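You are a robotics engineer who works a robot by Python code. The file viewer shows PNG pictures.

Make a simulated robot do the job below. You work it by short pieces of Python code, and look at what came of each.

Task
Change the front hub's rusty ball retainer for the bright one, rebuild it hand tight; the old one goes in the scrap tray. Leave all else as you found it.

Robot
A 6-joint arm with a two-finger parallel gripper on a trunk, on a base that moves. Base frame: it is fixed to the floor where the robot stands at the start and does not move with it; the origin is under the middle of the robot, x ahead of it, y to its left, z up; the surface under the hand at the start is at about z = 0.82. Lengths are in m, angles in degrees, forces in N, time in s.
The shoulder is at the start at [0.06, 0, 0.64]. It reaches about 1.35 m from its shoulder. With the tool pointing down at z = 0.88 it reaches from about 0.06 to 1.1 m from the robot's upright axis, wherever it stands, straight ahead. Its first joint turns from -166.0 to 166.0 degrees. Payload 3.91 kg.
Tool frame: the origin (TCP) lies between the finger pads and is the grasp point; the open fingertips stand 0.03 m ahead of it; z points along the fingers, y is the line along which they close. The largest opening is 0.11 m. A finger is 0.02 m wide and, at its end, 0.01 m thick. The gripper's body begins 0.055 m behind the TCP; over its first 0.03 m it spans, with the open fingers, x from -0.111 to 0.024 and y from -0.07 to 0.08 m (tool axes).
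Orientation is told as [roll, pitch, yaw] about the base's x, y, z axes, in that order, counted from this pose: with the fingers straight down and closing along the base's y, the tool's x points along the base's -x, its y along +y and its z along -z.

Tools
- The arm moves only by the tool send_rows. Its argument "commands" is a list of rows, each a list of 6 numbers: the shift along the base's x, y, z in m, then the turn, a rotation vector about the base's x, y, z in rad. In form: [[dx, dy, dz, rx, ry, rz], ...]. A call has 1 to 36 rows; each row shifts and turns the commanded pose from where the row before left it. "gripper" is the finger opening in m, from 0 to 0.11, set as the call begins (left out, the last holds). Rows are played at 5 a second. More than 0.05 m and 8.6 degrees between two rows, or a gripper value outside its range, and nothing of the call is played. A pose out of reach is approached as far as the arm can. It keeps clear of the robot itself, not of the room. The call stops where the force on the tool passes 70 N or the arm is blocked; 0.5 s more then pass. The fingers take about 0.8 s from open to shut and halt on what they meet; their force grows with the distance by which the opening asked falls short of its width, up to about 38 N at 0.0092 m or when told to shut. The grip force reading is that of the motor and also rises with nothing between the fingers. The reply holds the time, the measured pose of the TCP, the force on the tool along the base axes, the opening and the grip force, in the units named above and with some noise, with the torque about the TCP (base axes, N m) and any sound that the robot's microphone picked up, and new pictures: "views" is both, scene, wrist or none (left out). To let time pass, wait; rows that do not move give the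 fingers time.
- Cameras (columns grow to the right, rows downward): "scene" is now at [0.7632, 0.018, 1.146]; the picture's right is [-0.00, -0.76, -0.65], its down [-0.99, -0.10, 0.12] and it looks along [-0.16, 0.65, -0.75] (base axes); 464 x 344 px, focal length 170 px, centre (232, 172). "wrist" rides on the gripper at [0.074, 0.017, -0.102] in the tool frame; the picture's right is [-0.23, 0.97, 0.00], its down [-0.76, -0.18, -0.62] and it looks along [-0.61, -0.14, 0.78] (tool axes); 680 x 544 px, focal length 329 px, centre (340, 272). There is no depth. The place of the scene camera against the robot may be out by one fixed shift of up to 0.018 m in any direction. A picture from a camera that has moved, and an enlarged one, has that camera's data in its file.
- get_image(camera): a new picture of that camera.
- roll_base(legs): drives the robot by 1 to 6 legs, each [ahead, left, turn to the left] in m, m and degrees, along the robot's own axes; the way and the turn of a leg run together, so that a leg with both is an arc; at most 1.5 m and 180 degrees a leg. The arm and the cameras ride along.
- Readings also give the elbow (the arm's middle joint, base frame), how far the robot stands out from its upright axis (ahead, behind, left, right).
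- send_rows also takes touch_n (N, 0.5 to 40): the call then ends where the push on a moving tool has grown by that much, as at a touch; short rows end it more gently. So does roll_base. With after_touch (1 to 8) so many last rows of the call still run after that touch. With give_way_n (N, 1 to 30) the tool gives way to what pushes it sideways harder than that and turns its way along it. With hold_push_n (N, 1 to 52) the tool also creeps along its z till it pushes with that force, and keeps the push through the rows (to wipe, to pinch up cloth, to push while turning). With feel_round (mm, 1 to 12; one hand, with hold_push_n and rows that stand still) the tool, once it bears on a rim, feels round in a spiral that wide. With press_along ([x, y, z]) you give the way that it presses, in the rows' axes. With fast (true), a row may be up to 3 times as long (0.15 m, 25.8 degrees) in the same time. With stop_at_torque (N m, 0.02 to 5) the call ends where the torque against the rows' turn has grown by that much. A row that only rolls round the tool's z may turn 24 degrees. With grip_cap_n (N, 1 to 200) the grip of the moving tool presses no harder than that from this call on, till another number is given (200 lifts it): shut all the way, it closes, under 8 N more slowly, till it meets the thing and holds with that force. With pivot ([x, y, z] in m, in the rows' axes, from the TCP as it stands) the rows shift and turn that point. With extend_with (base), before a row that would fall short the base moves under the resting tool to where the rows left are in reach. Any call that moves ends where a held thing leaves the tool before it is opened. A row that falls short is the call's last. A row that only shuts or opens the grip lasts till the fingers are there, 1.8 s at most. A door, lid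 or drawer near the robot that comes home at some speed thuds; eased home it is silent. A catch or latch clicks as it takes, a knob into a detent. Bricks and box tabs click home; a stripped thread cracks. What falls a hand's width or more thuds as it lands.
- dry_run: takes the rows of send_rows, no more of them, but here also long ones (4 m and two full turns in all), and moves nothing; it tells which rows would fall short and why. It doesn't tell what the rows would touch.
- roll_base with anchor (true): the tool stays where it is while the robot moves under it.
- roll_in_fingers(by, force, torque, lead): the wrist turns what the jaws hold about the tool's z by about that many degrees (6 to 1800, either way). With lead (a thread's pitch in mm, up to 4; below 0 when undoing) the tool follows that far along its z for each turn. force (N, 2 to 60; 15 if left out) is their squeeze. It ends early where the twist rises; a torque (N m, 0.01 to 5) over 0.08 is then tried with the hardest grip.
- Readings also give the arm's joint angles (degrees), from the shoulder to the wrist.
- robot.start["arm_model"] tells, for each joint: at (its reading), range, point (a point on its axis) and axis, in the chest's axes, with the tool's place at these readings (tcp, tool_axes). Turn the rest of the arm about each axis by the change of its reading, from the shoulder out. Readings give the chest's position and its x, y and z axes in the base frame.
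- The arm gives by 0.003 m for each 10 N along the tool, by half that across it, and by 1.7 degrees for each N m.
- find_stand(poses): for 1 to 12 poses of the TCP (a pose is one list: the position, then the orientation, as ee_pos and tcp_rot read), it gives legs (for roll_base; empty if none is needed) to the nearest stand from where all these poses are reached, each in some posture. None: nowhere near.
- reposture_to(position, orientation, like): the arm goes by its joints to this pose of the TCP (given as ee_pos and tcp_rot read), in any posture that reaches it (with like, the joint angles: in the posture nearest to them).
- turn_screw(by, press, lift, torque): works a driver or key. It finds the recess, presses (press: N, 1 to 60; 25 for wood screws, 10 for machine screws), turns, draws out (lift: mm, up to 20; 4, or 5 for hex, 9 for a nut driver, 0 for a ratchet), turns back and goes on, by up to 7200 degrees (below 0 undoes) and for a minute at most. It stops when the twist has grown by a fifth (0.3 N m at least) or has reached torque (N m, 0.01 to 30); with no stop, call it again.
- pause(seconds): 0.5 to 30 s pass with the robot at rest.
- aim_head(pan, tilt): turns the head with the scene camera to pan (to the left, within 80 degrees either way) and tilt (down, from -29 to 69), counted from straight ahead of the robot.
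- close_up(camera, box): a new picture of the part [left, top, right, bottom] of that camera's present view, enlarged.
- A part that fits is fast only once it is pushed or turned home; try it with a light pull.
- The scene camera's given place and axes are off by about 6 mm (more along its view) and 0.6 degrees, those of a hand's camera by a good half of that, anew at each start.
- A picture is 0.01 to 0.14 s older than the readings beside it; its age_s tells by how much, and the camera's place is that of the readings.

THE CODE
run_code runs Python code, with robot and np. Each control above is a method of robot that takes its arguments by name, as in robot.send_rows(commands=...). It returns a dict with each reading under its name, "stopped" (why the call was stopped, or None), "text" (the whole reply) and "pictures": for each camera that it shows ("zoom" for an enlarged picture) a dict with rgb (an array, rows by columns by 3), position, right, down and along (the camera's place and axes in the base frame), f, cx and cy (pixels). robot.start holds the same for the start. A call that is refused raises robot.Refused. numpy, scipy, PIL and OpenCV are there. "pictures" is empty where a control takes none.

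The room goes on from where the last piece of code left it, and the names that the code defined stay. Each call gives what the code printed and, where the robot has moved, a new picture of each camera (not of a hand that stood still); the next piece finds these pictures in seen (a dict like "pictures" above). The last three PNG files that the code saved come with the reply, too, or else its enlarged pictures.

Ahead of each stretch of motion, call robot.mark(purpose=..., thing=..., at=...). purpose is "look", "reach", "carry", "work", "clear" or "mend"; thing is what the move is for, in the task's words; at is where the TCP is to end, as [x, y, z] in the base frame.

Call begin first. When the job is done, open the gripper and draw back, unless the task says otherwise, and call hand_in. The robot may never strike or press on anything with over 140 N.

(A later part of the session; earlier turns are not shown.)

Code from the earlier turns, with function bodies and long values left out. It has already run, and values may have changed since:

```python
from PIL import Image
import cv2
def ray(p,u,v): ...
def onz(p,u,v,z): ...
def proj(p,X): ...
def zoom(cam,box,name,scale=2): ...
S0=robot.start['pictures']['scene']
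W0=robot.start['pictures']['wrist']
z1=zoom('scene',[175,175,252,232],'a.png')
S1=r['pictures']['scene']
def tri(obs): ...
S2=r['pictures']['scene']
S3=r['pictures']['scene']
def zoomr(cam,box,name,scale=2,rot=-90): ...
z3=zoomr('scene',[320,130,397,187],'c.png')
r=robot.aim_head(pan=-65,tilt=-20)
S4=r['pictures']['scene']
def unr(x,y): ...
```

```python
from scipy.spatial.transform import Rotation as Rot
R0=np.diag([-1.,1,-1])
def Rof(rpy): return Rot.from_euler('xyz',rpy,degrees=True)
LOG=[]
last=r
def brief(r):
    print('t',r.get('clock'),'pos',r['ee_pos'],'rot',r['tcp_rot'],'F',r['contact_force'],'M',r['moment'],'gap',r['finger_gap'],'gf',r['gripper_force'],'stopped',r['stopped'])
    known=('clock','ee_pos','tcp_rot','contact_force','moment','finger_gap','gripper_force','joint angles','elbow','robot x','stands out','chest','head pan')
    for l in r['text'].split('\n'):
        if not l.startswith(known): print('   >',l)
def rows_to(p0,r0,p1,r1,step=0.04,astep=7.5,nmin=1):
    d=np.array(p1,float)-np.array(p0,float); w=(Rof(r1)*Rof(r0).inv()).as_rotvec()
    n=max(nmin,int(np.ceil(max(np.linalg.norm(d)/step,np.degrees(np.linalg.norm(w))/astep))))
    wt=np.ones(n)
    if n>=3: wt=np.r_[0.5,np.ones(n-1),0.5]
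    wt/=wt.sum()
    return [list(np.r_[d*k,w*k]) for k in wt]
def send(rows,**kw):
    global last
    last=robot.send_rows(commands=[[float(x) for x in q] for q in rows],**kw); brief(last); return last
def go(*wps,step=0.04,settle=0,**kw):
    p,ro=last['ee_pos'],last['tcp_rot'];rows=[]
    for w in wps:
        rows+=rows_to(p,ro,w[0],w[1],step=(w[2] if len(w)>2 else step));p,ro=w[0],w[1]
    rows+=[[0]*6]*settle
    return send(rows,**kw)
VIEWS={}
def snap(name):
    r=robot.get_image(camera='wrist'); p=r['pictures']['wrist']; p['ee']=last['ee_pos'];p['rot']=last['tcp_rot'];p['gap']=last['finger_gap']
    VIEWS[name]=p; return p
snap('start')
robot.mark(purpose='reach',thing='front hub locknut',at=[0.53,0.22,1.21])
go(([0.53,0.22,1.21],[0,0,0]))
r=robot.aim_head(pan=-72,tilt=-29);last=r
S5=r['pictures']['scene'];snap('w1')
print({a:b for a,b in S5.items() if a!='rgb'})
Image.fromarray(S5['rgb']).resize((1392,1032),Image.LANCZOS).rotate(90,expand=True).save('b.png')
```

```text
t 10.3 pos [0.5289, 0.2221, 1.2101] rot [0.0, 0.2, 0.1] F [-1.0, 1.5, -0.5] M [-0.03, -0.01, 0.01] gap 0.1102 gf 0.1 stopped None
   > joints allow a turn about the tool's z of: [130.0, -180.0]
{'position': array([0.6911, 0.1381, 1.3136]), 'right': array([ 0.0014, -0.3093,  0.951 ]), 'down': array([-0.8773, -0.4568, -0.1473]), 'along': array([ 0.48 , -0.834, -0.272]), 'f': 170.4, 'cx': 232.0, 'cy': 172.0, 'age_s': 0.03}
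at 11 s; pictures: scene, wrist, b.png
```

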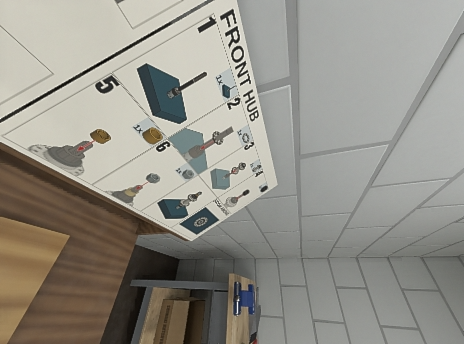

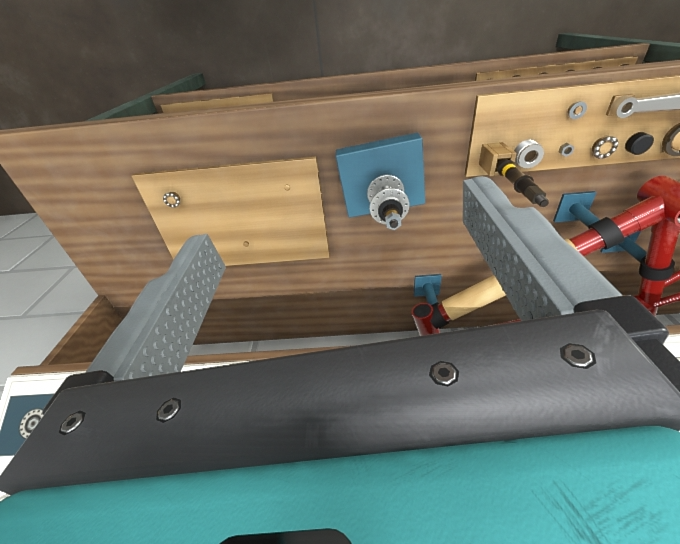

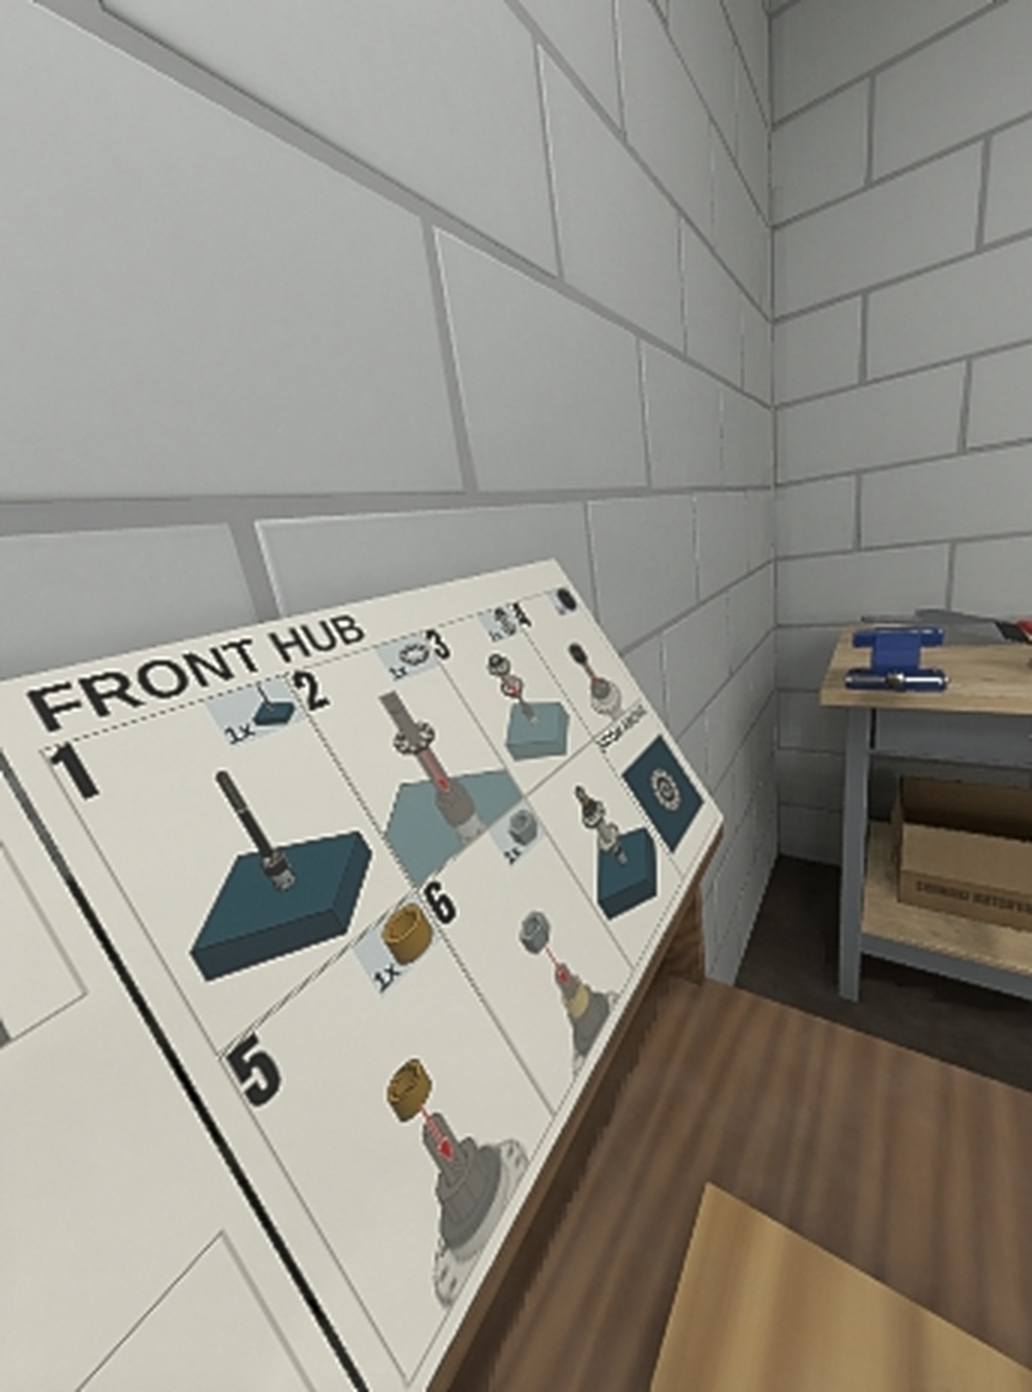

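```python
def un90(x,y): return ((1392-y)/3,x/3)   # from the +90 rotated 3x picture
src=np.float32([un90(40,750),un90(566,585),un90(714,822),un90(407,1383)])
Wd,Hd=2000,1400
dst=np.float32([[0,0],[Wd,0],[Wd,Hd],[0,Hd]])
H=cv2.getPerspectiveTransform(dst,src)
gx,gy=np.meshgrid(np.arange(Wd),np.arange(Hd))
uv=cv2.perspectiveTransform(np.stack([gx,gy],-1).astype(np.float32).reshape(-1,1,2),H).reshape(Hd,Wd,2)
out=np.zeros((Hd,Wd,3),np.uint8)
for x0 in range(0,280,70):
  for y0 in range(0,250,50):
    m=(uv[...,0]>=x0+1)&(uv[...,0]<x0+76)&(uv[...,1]>=y0+1)&(uv[...,1]<y0+56)
    if m.sum()<50: continue
    p=robot.close_up(camera='scene',box=[x0,y0,x0+77,y0+57])['pictures']['zoom']
    k=p['f']/S5['f']
    im=cv2.remap(p['rgb'],((uv[...,0]-232)*k+p['cx']-.5).astype(np.float32),((uv[...,1]-172)*k+p['cy']-.5).astype(np.float32),cv2.INTER_CUBIC)
    out[m]=im[m]
Image.fromarray(out).save('a.png')
zw1=zoom('wrist',[330,145,443,235],'b.png',1.5)
zw1r=zoom('wrist',[115,155,228,245],'c.png',1.5)
```

```text
at 11 s; pictures: a.png, b.png, c.png
```

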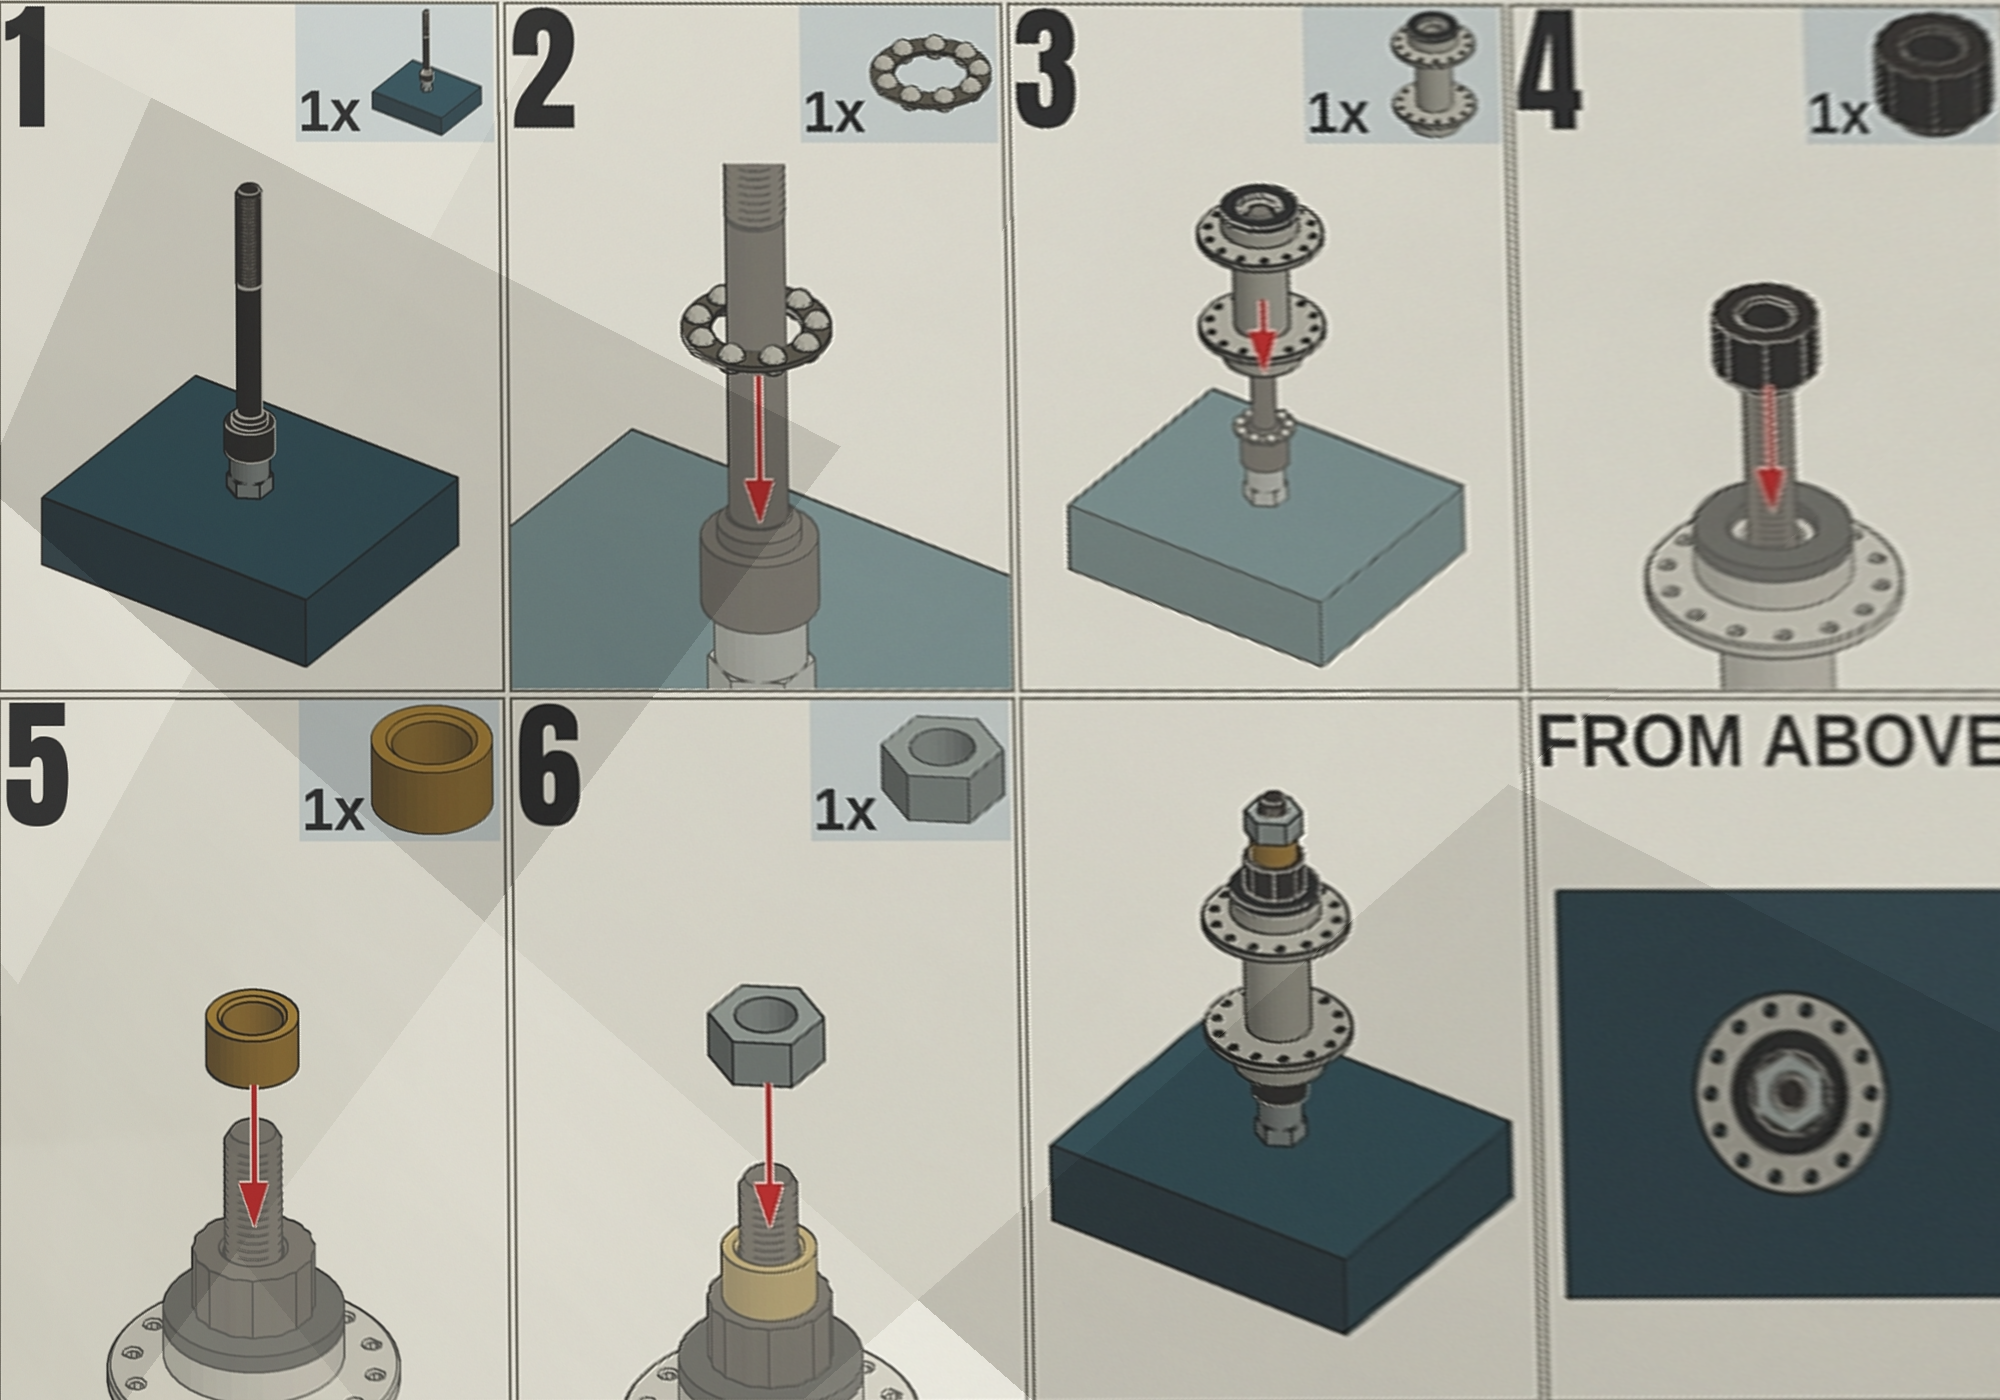

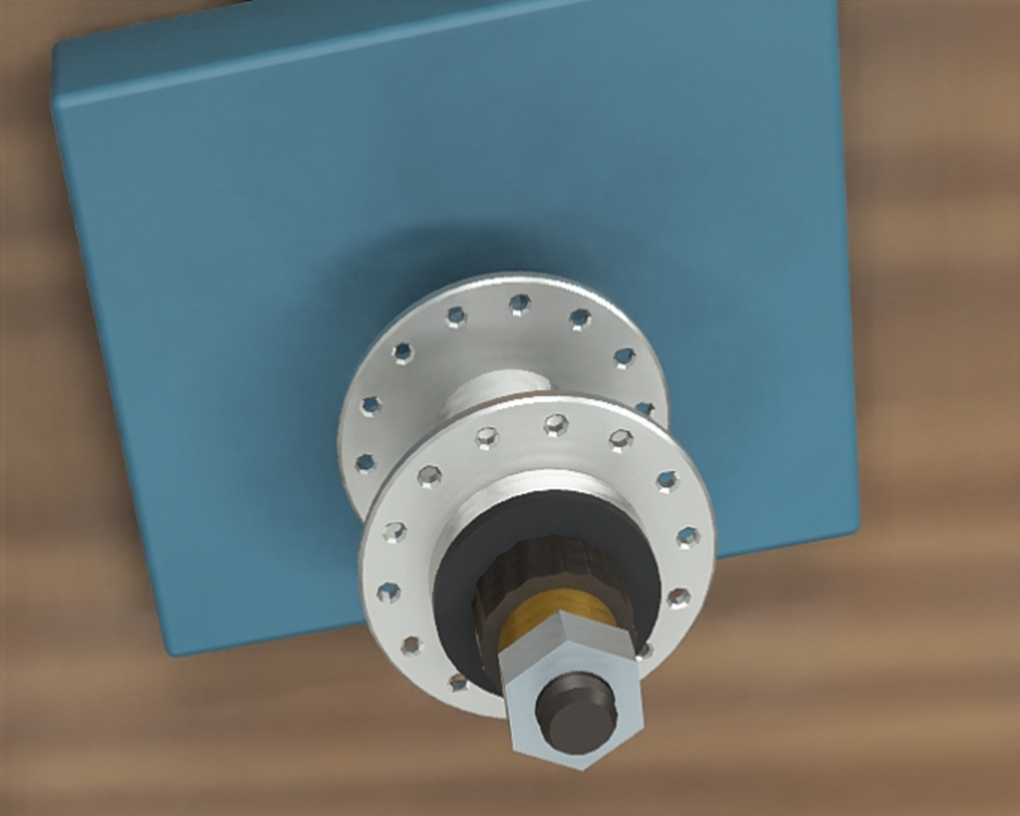

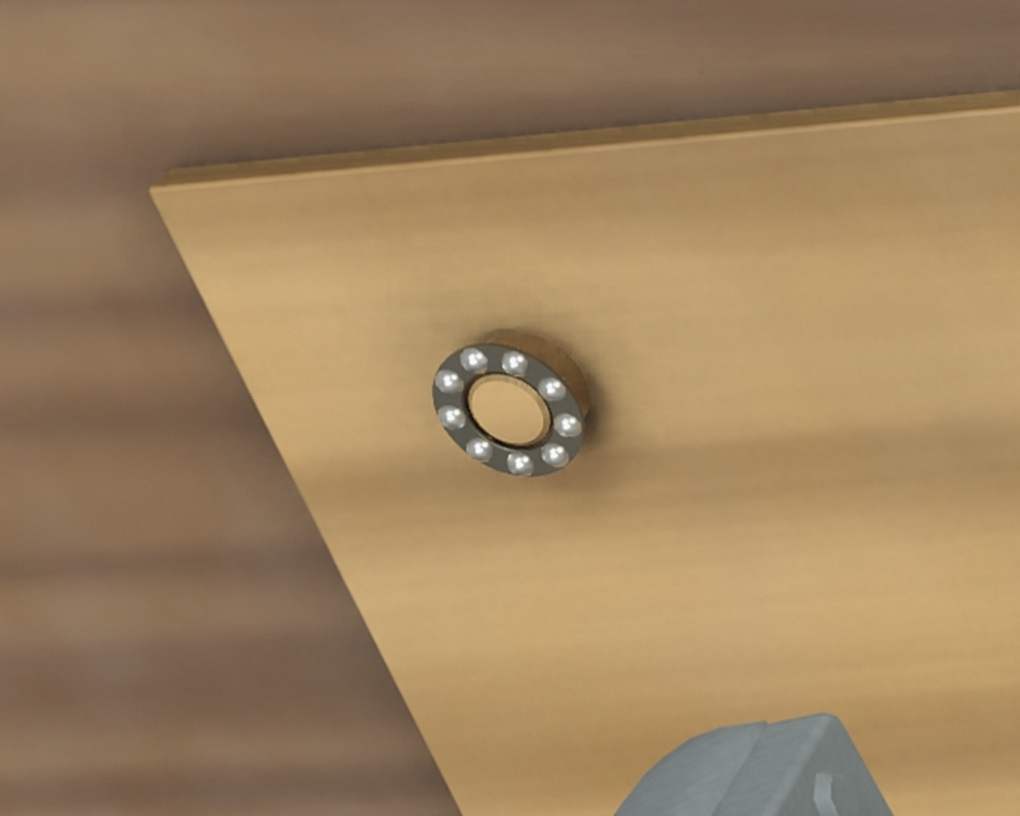

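```python
W1=VIEWS['w1']
def toolR(rot): return Rof(rot).as_matrix()@R0
def t2b(x,r=None):
    r=r or last; return np.array(r['ee_pos'])+toolR(r['tcp_rot'])@np.array(x)
def b2t(X,r=None):
    r=r or last; return toolR(r['tcp_rot']).T@(np.array(X)-np.array(r['ee_pos']))
print(b2t(W1['position']), [ (toolR(last['tcp_rot']).T@W1[k]).round(4) for k in('right','down','along')])
from PIL import ImageDraw
def marks(name,p,pts,scale,col='red'):
    im=Image.open(name);d=ImageDraw.Draw(im)
    for X in pts:
        u,v=proj(p,X)*scale; d.line([u-5,v,u+5,v],fill=col);d.line([u,v-5,u,v+5],fill=col)
    im.save(name)
pts=[t2b([x,y,0.03]) for x in(-.01,.01) for y in(-.055,.055)]
for X in pts: print(proj(W1,X))
fa=zoom('wrist',[140,215,253,305],'a.png',1.5);marks('a.png',fa,pts,1.5)
fb=zoom('wrist',[440,160,553,250],'b.png',1.5);marks('b.png',fb,pts,1.5)
print('ret',tri([(W0,320,50.8),(zw1r,508/1.5,410/1.5)]))
print('board corner',tri([(W0,258.5,1),(zw1r,150/1.5,188/1.5)]))
print('peg1',tri([(W0,517,28),(W1,287,188)]),'peg2',tri([(W0,412,145),(W1,246,244)]))
print('corner',tri([(W0,532,172),(W1,329,257)]))
print('stand corner',tri([(W0,612,82),(zw1,170/1.5,655/1.5)]))
print('axle top',tri([(z1,172/2,404/2),(z3,*unr(283,95)),(zw1,579/1.5,727/1.5)]))
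```

```text
[ 0.07423297  0.01602896 -0.10324151] [array([-0.2284,  0.9736, -0.0019]), array([-0.7594, -0.1794, -0.6254]), array([-0.6092, -0.1414,  0.7803])]
[240.09959687 258.83518178]
[465.12976702 214.08510959]
[222.33169054 225.13726781]
[465.28084675 172.6160433 ]
ret (array([ 0.6198, -0.0661,  0.8481]), [0.0004, 0.0004])
board corner (array([ 0.5738, -0.1089,  0.8379]), [0.0005, 0.0005])
peg1 (array([0.6452, 0.1105, 0.8368]), [0.0002, 0.0002]) peg2 (array([0.7266, 0.0084, 0.8378]), [0.0002, 0.0002])
corner (array([0.7893, 0.1408, 0.8348]), [0.0008, 0.0008])
stand corner (array([0.7064, 0.194 , 0.8543]), [0.0008, 0.0008])
axle top (array([0.6593, 0.2527, 0.9804]), [0.0049, 0.0062, 0.0027])
at 11 s; pictures: a.png, b.png
```

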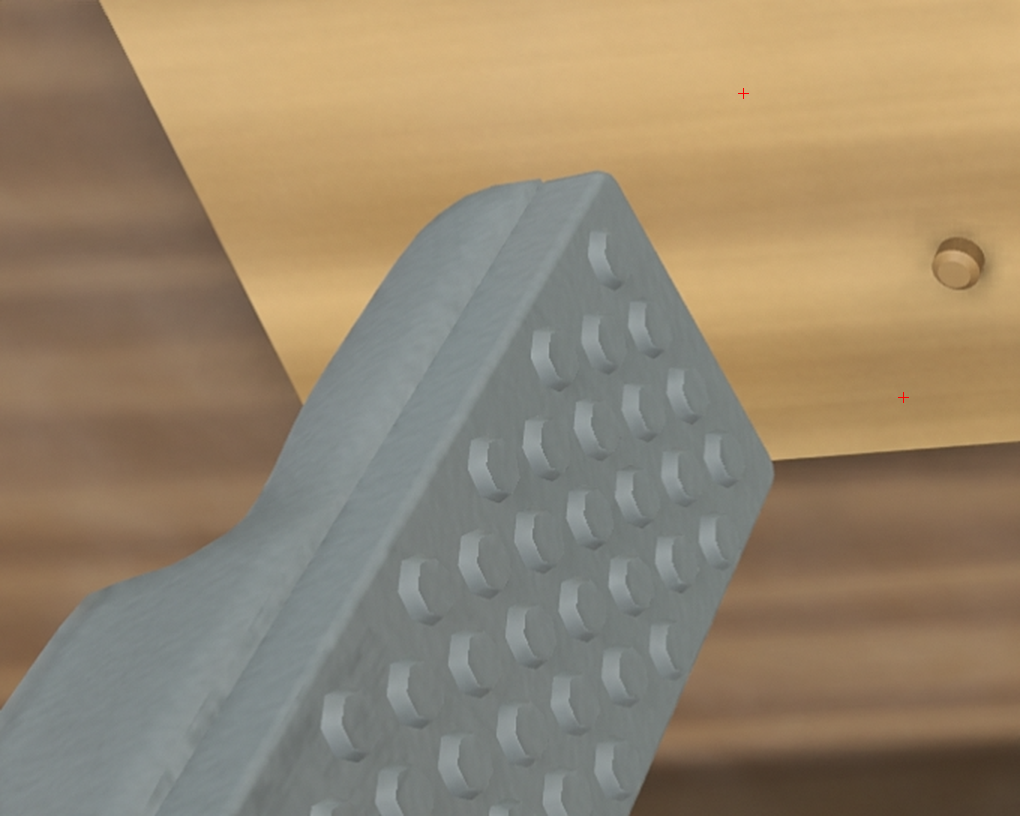

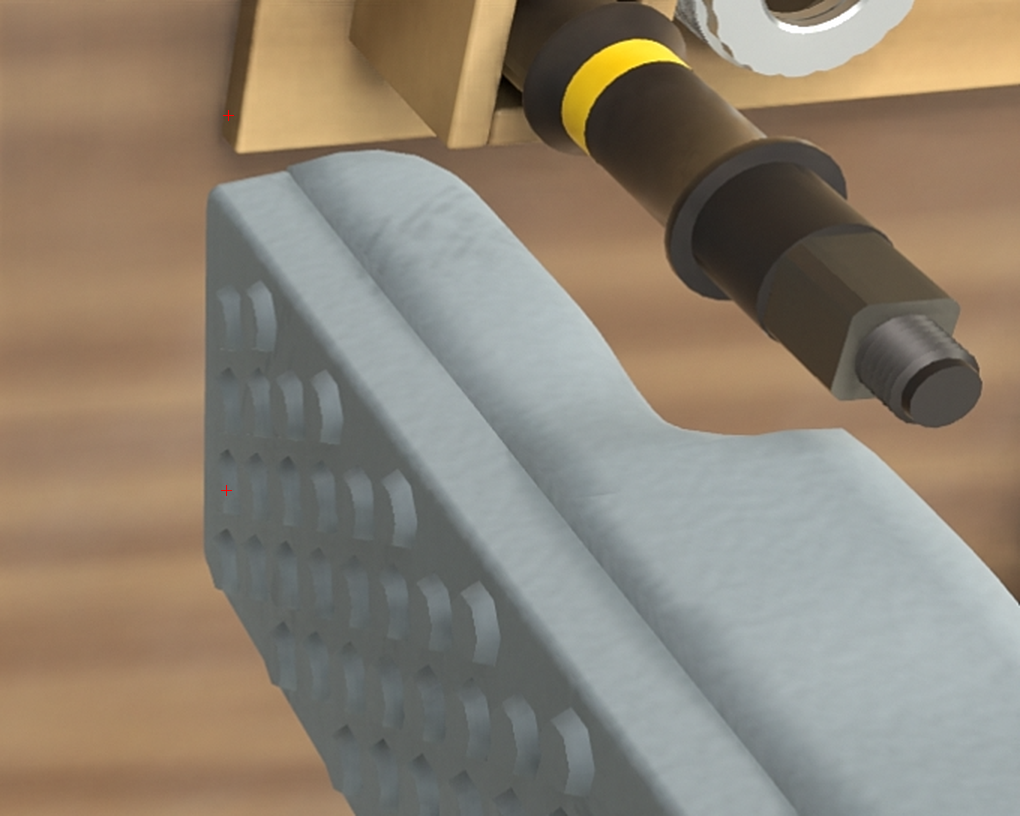

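```python
hexp=[(563,638),(635,659),(644,727),(583,770),(514,750),(505,682)]
P=np.array([onz(zw1,u/1.5,v/1.5,0.978) for u,v in hexp]);c=P.mean(0);print(c)
print([(round(np.degrees(np.arctan2(*(q-c)[[1,0]])),1),round(np.linalg.norm(q-c),4)) for q in P])
robot.mark(purpose='reach',thing='front hub locknut',at=[0.66,0.25,1.06])
r=robot.aim_head(pan=0,tilt=20);last=r
def snap(name):
    out={}
    for cam in('wrist','scene'):
        p=robot.get_image(camera=cam)['pictures'][cam]; p['ee']=last['ee_pos'];p['rot']=last['tcp_rot'];p['gap']=last['finger_gap'];p['cam']=cam
        VIEWS[name+'_'+cam]=p; out[cam]=p
    return out
snap('p1')
go(([0.66,0.25,1.06],[0,0,-64]),gripper=0.04,settle=1)
snap('p2')
```

```text
[0.65825842 0.2551744  0.978     ]
[(np.float64(-179.3), np.float64(0.01)), (np.float64(120.1), np.float64(0.0098)), (np.float64(57.7), np.float64(0.01)), (np.float64(-0.5), np.float64(0.01)), (np.float64(-59.9), np.float64(0.0098)), (np.float64(-123.2), np.float64(0.0098))]
t 15.8 pos [0.6591, 0.2483, 1.0601] rot [-0.2, -0.3, -64.4] F [0.1, -0.2, -0.2] M [-0.01, -0.01, -0.01] gap 0.0399 gf 0.1 stopped None
   > joints allow a turn about the tool's z of: [80.0, -250.0]
at 16 s; pictures: scene, wrist
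```

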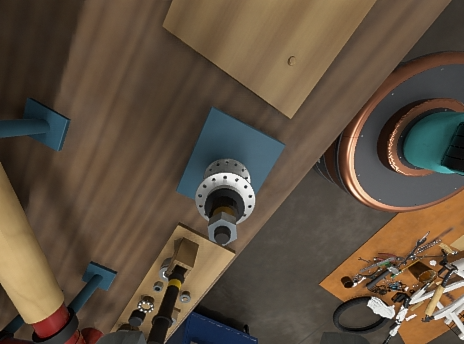

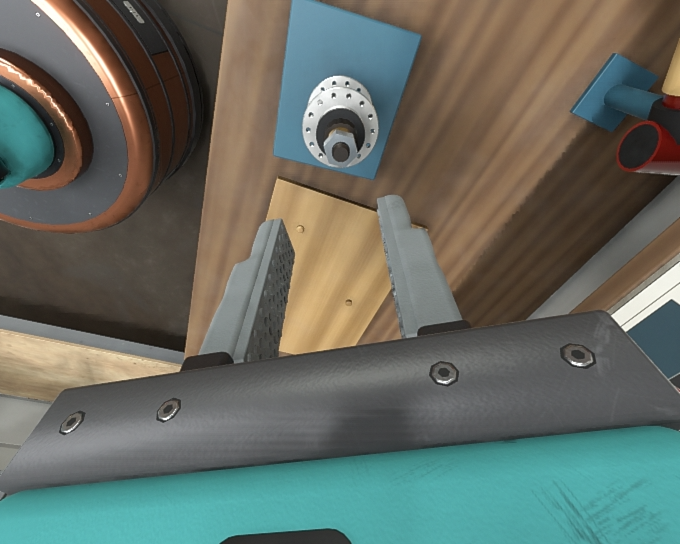

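```python
def zc(cam,uv,name,scale=None,k=6):
    w,h=(680,544) if cam=='wrist' else (464,344)
    scale=scale or (1.5 if cam=='wrist' else 2)
    bw,bh=w/k,h/k
    x0=int(np.clip(uv[0]-bw/2,0,w-bw));y0=int(np.clip(uv[1]-bh/2,0,h-bh))
    p=zoom(cam,[x0,y0,int(x0+bw),int(y0+bh)],name,scale)
    p['ee']=last['ee_pos'];p['rot']=last['tcp_rot'];p['gap']=last['finger_gap'];p['cam']=cam;p['s']=scale
    return p
zw2=zc('wrist',(341,124),'a.png')
zs2=zc('scene',(224,222),'b.png')
zw2f=zc('wrist',(335,240),'c.png',k=3.5)
for p in (zw2,zs2,VIEWS['p2_wrist'],VIEWS['p2_scene'],VIEWS['p1_scene'],VIEWS['p1_wrist']):
    Rt=toolR(p['rot']);print((Rt.T@(p['position']-p['ee'])).round(4),[(Rt.T@p[k]).round(4) for k in('right','along')],p['f'],p['cx'],p['cy'])
```

```text
[ 0.0734  0.0173 -0.1015] [array([-2.292e-01,  9.734e-01, -7.000e-04]), array([-0.6074, -0.1424,  0.7816])] 1981.1 337.0 1168.6
[-0.0707  0.0002 -0.0153] [array([-3.e-04, -1.e+00, -0.e+00]), array([ 3.398e-01, -2.000e-04,  9.405e-01])] 1026.6 283.2 -126.3
[ 0.0734  0.0173 -0.1015] [array([-2.292e-01,  9.734e-01, -7.000e-04]), array([-0.6074, -0.1424,  0.7816])] 329.2 340.0 272.0
[-0.0707  0.0002 -0.0153] [array([-3.e-04, -1.e+00, -0.e+00]), array([ 3.398e-01, -2.000e-04,  9.405e-01])] 170.4 232.0 172.0
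[-0.0698 -0.0006 -0.0155] [array([ 2.1e-03, -1.0e+00, -5.0e-04]), array([3.397e-01, 2.000e-04, 9.405e-01])] 170.4 232.0 172.0
[ 0.0743  0.016  -0.1031] [array([-0.2284,  0.9736, -0.002 ]), array([-0.6092, -0.1414,  0.7803])] 329.2 340.0 272.0
at 16 s; pictures: a.png, b.png, c.png
```

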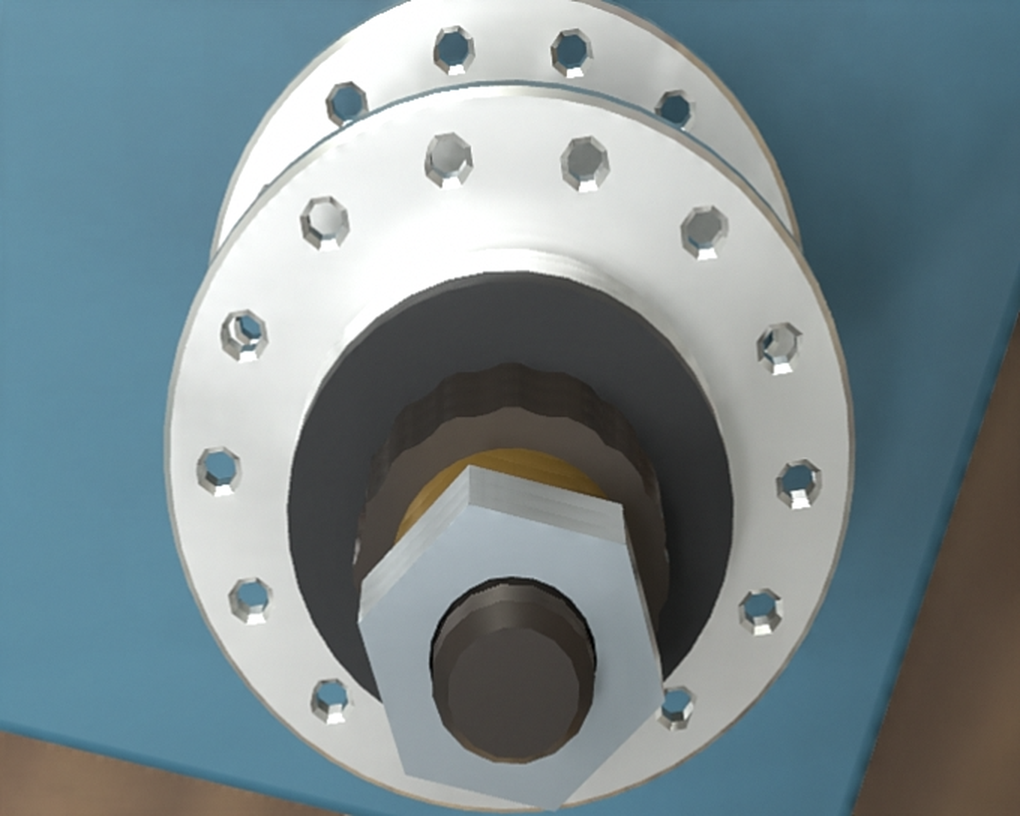

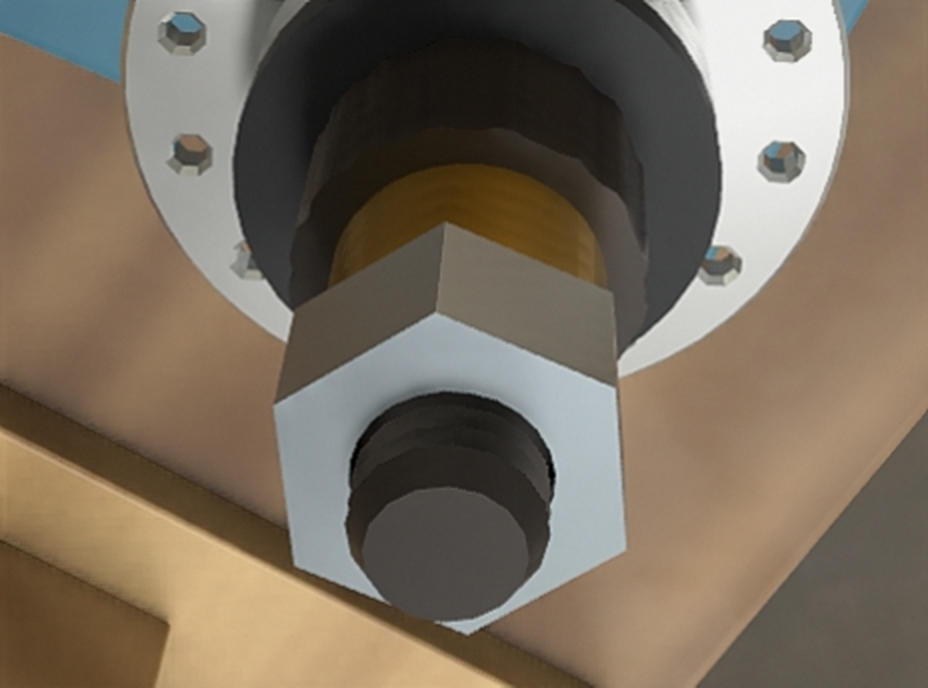

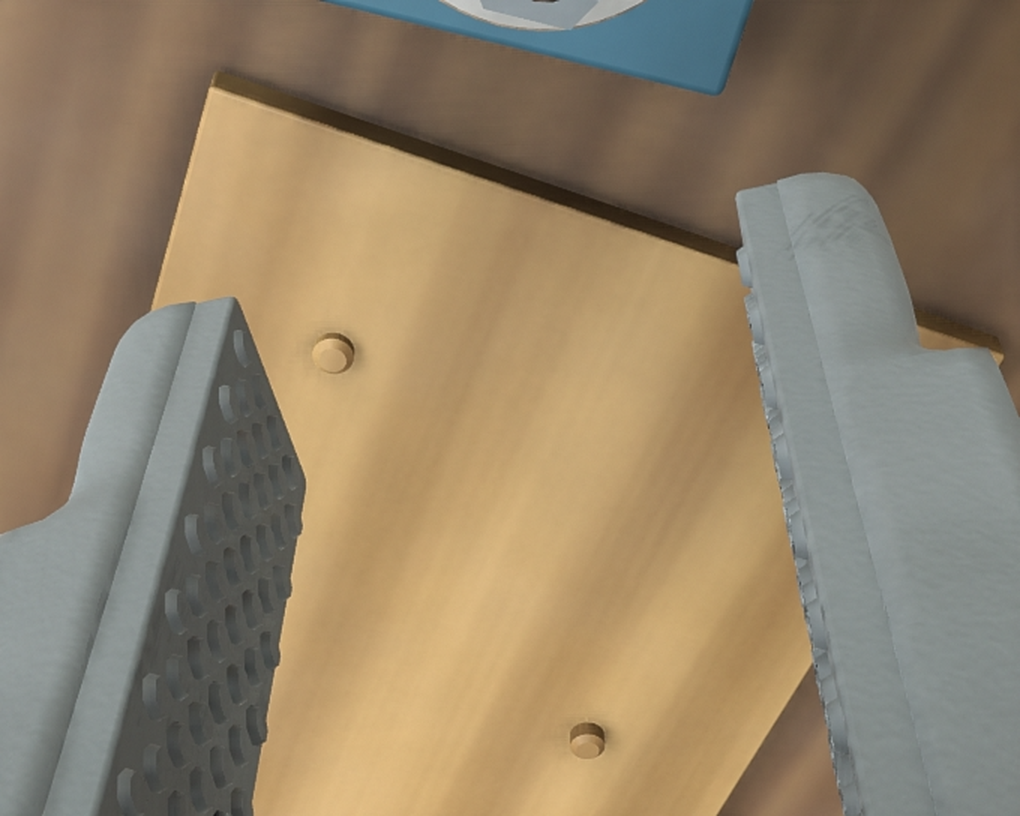

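```python
from scipy.optimize import least_squares
for i in range(3): print(robot.get_image(camera='wrist')['pictures']['wrist']['position'])
for p,c,s in((W0,'wrist',1),(W1,'wrist',1),(zw1,'wrist',1.5),(zw1r,'wrist',1.5),(fa,'wrist',1.5),(fb,'wrist',1.5),(S1,'scene',3)): p['cam']=c;p['s']=s
W2=VIEWS['p2_wrist'];SS2=VIEWS['p2_scene'];SS1=VIEWS['p1_scene']
zs2b=zc('scene',(250,105),'a.png',k=2.8)
Image.fromarray(SS1['rgb']).resize((1392,1032),Image.LANCZOS).save('b.png')
zw2c=zc('wrist',(350,90),'c.png',k=2.8)
```

```text
[0.6431 0.3226 1.1612]
[0.6431 0.3226 1.1612]
[0.6431 0.3226 1.1612]
at 16 s; pictures: a.png, b.png, c.png
```

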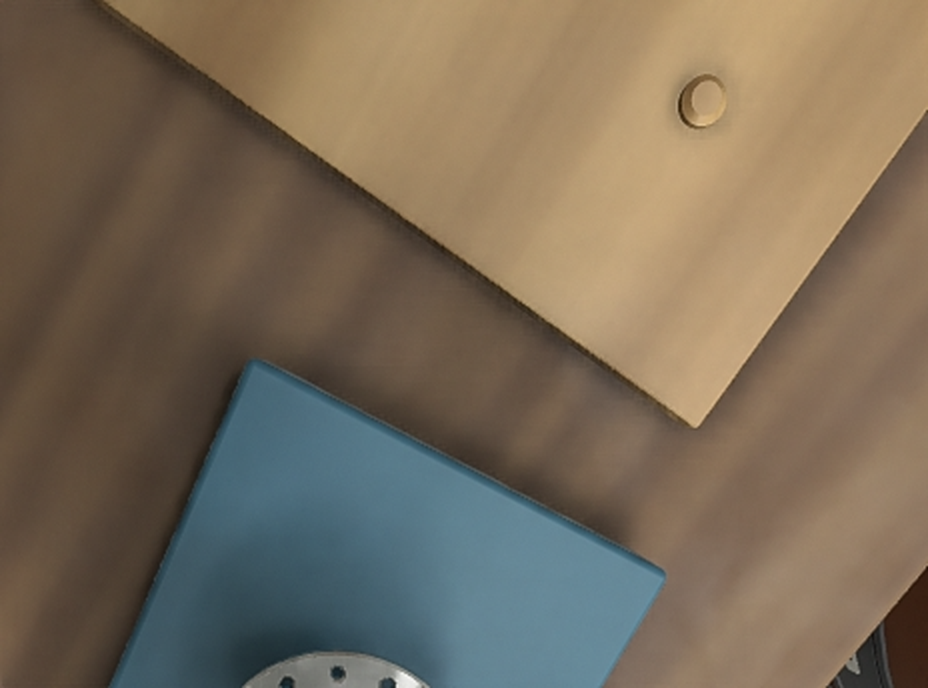

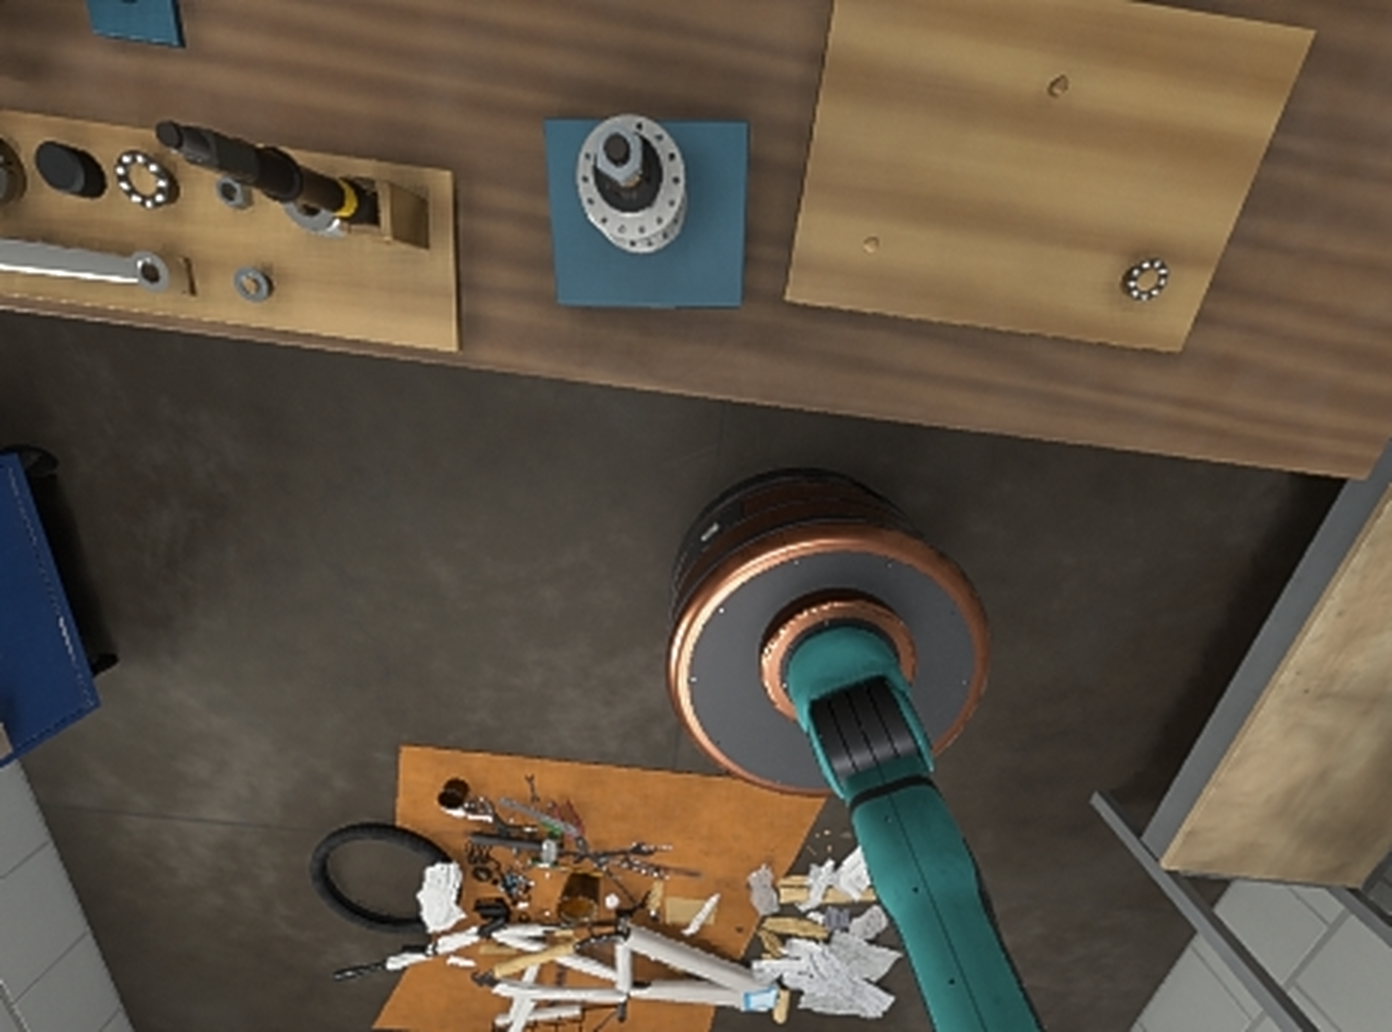

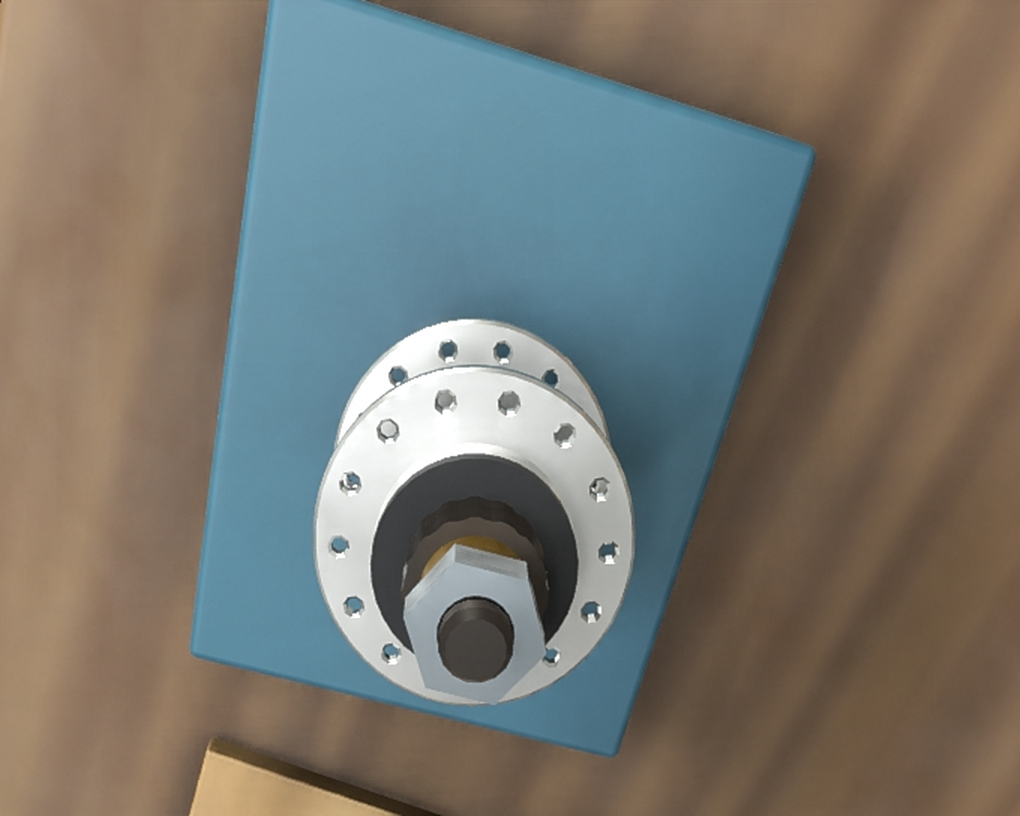

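```python
for p in (W0,): p['ee']=[0.67095,-0.0575,1.104];p['rot']=[0,0.15,0.1]
S1['ee']=W0['ee'];S1['rot']=W0['rot']
for p in (W1,zw1,zw1r,fa,fb,SS1): p['ee']=SS1['ee'];p['rot']=SS1['rot']
SS1['s']=3;W2['s']=1;SS2['s']=1
def nomcam(c):
    if c=='wrist': t=np.array([0.074,0.017,-0.102]);r_=np.array([-0.2288,0.9735,-0.001]);a=np.array([-0.6083,-0.1419,0.781])
    else: t=np.array([-0.0702,0,-0.0152]);r_=np.array([0,-1.,0]);a=np.array([0.3398,0,0.9405])
    a=a/np.linalg.norm(a);r_=r_-a*(a@r_);r_/=np.linalg.norm(r_)
    return t,np.stack([r_,np.cross(a,r_),a],1)
OBS=[]
def ob(name,*l):
    for p,u,v in l: OBS.append((name,p,u/p['s'],v/p['s']))
ob('n180',(zw1,563,638),(zw2,359,622),(zs2,626,547))
ob('n120',(zw1,635,659),(zw2,470,504),(zs2,467,635))
ob('n60',(zw1,644,727),(zw2,625,544),(zs2,294,566))
ob('n0',(zw1,583,770),(zw2,664,697),(zs2,274,405))
ob('n-60',(zw1,514,750),(zw2,555,810),(zs2,437,313))
ob('n-120',(zw1,505,682),(zw2,407,773),(zs2,615,388))
ob('axle',(zw1,579,727),(zw2,514,695),(zs2,446,553),(SS1,615,146))
ob('peg1',(zw2f,333,358),(W0,517,27.5),(W1,287,188),(zs2b,706,98),(SS1,872,243))
ob('peg2',(zw2f,588,745),(W0,412.5,145),(fa,956,270),(SS1,1061,83))
ob('bNL',(zw2f,213,87),(zs2b,696,428),(SS1,785,300),(W1,316,158))
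ob('bFL',(zw2f,1003,360),(W0,532,172),(W1,329,257))
ob('bNR',(W0,258.5,1),(zw1r,150,188),(SS1,1180,351))
ob('bFR',(W0,294,192),(SS1,1315,31))
ob('ret',(W0,320,50.8),(zw1r,508,410),(SS1,1146,278))
ob('sFR',(zw2f,720,95),(zw1,170,657),(W0,612,82),(zs2b,250,360),(SS1,749,122))
ob('sNR',(zw2c,191,655),(zw1,55,104),(zs2b,667,577),(SS1,741,305))
ob('sFL',(zw2c,815,151),(zw1,860,531),(SS1,544,118))
CAL={}
def ba(extra=None):
    names=sorted({o[0] for o in OBS});poses=sorted({tuple(o[1]['ee'])+tuple(o[1]['rot']) for o in OBS})
    X0=[tri([(p,u,v) for n,p,u,v in OBS if n==nm])[0] for nm in names]
    x0=np.r_[np.zeros(12+6*len(poses)),np.ravel(X0)]
    def cams(x):
        C={}
        for i,c in enumerate(('wrist','scene')):
            t,Rc=nomcam(c);C[c]=(t+x[6*i:6*i+3],Rc@Rot.from_rotvec(x[6*i+3:6*i+6]).as_matrix())
        return C
    def res(x):
        C=cams(x);out=[];X=x[12+6*len(poses):].reshape(-1,3)
        PR=[(np.array(q[:3])+x[12+6*j:15+6*j],Rot.from_rotvec(x[15+6*j:18+6*j]).as_matrix()@toolR(q[3:])) for j,q in enumerate(poses)]
        for n,p,u,v in OBS:
            e,Rt=PR[poses.index(tuple(p['ee'])+tuple(p['rot']))];t,Rc=C[p['cam']]
            d=Rc.T@(Rt.T@(X[names.index(n)]-e)-t)
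            sg=0.6 if p['f']<400 else (2.0 if n[0]=='s' else 1.2)
            out+=[(p['cx']+p['f']*d[0]/d[2]-u)/sg,(p['cy']+p['f']*d[1]/d[2]-v)/sg]
        out+=list(x[0:3]/0.003)+list(x[3:6]/np.radians(.3))+list(x[6:9]/0.01)+list(x[9:12]/np.radians(.6))
        for j in range(len(poses)): out+=list(x[12+6*j:15+6*j]/0.0003)+list(x[15+6*j:18+6*j]/np.radians(.07))
        if extra: out+=extra(C,dict(zip(names,X)))
        return np.array(out)
    s=least_squares(res,x0,x_scale=0.001,loss='soft_l1')
    sd=np.sqrt(np.diag(np.linalg.inv(s.jac.T@s.jac)))
    CAL.update(cams(s.x));x=s.x
    print('rms',np.sqrt(np.mean(s.fun**2)),'max',np.abs(s.fun).max())
    for i,c in enumerate(('wrist','scene')): print(c,(x[6*i:6*i+3]*1e3).round(2),(sd[6*i:6*i+3]*1e3).round(2),np.degrees(x[6*i+3:6*i+6]).round(2),np.degrees(sd[6*i+3:6*i+6]).round(2))
    k=12+6*len(poses)
    for j,n in enumerate(names): print(n,x[k+3*j:k+3*j+3].round(4),(sd[k+3*j:k+3*j+3]*1e3).round(1))
    return dict(zip(names,x[k:].reshape(-1,3)))
PT=ba()
def cal(p,tool=False):
    t,Rc=CAL[p['cam']];q=dict(p)
    Rt,e=(np.eye(3),np.zeros(3)) if tool else (toolR(p['rot']),np.array(p['ee']))
    M=Rt@Rc;s=p.get('s',1)
    q.update(position=e+Rt@t,right=M[:,0],down=M[:,1],along=M[:,2],f=p['f']*s,cx=p['cx']*s,cy=p['cy']*s);return q
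# fingertips in the tool frame, on z=0.03
for p,u,v in((fa,608,172),(fa,775,470),(fb,209,188),(fb,204,560),(zw2f,235,297),(zw2f,306,485),(zw2f,736,192)):
    print(onz(cal(p,True),u,v,0.03).round(4))
```

```text
rms 1.23104216008015 max 5.5101218940090275
wrist [-4.28  0.42 -0.71] [1.41 1.35 3.09] [ 0.36  0.46 -0.19] [0.24 0.14 0.16]
scene [13.55 -2.65 12.11] [1.12 1.03 3.24] [ 1.2  -1.5  -0.31] [0.26 0.19 0.21]
axle [0.6595 0.2595 0.9837] [0.9 0.9 3.3]
bFL [0.7898 0.147  0.8351] [0.9 1.  3.6]
bFR [ 0.7559 -0.1306  0.8312] [1.6 1.8 4.8]
bNL [0.6135 0.169  0.8297] [1.2 1.1 4. ]
bNR [ 0.5778 -0.1062  0.8324] [1.1 1.5 3.8]
n-120 [0.6545 0.2513 0.9781] [0.8 0.9 3.3]
n-60 [0.6642 0.2512 0.9784] [0.9 0.9 3.3]
n0 [0.6691 0.2596 0.9783] [0.9 0.9 3.3]
n120 [0.6549 0.268  0.9781] [0.9 1.  3.3]
n180 [0.6498 0.2597 0.9778] [0.9 0.9 3.3]
n60 [0.6645 0.2679 0.9784] [0.9 1.  3.3]
peg1 [0.6467 0.1156 0.8361] [1.  1.  3.5]
peg2 [0.7297 0.0144 0.8368] [1.  1.1 3.7]
ret [ 0.6238 -0.0625  0.8429] [1.  1.4 3.8]
sFL [0.7095 0.3178 0.8568] [1.2 1.  4.5]
sFR [0.7076 0.1995 0.8549] [0.9 1.  3.4]
sNR [0.6103 0.2018 0.8549] [1.2 1.1 4.1]
[ 0.0037 -0.0607  0.03  ]
[-0.0164 -0.0606  0.03  ]
[0.0036 0.0565 0.03  ]
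[-0.0167  0.0563  0.03  ]
[ 0.0036 -0.024   0.03  ]
[-0.0167 -0.024   0.03  ]
[0.0037 0.0198 0.03  ]
at 16 s; pictures: none, as the robot has not moved
```

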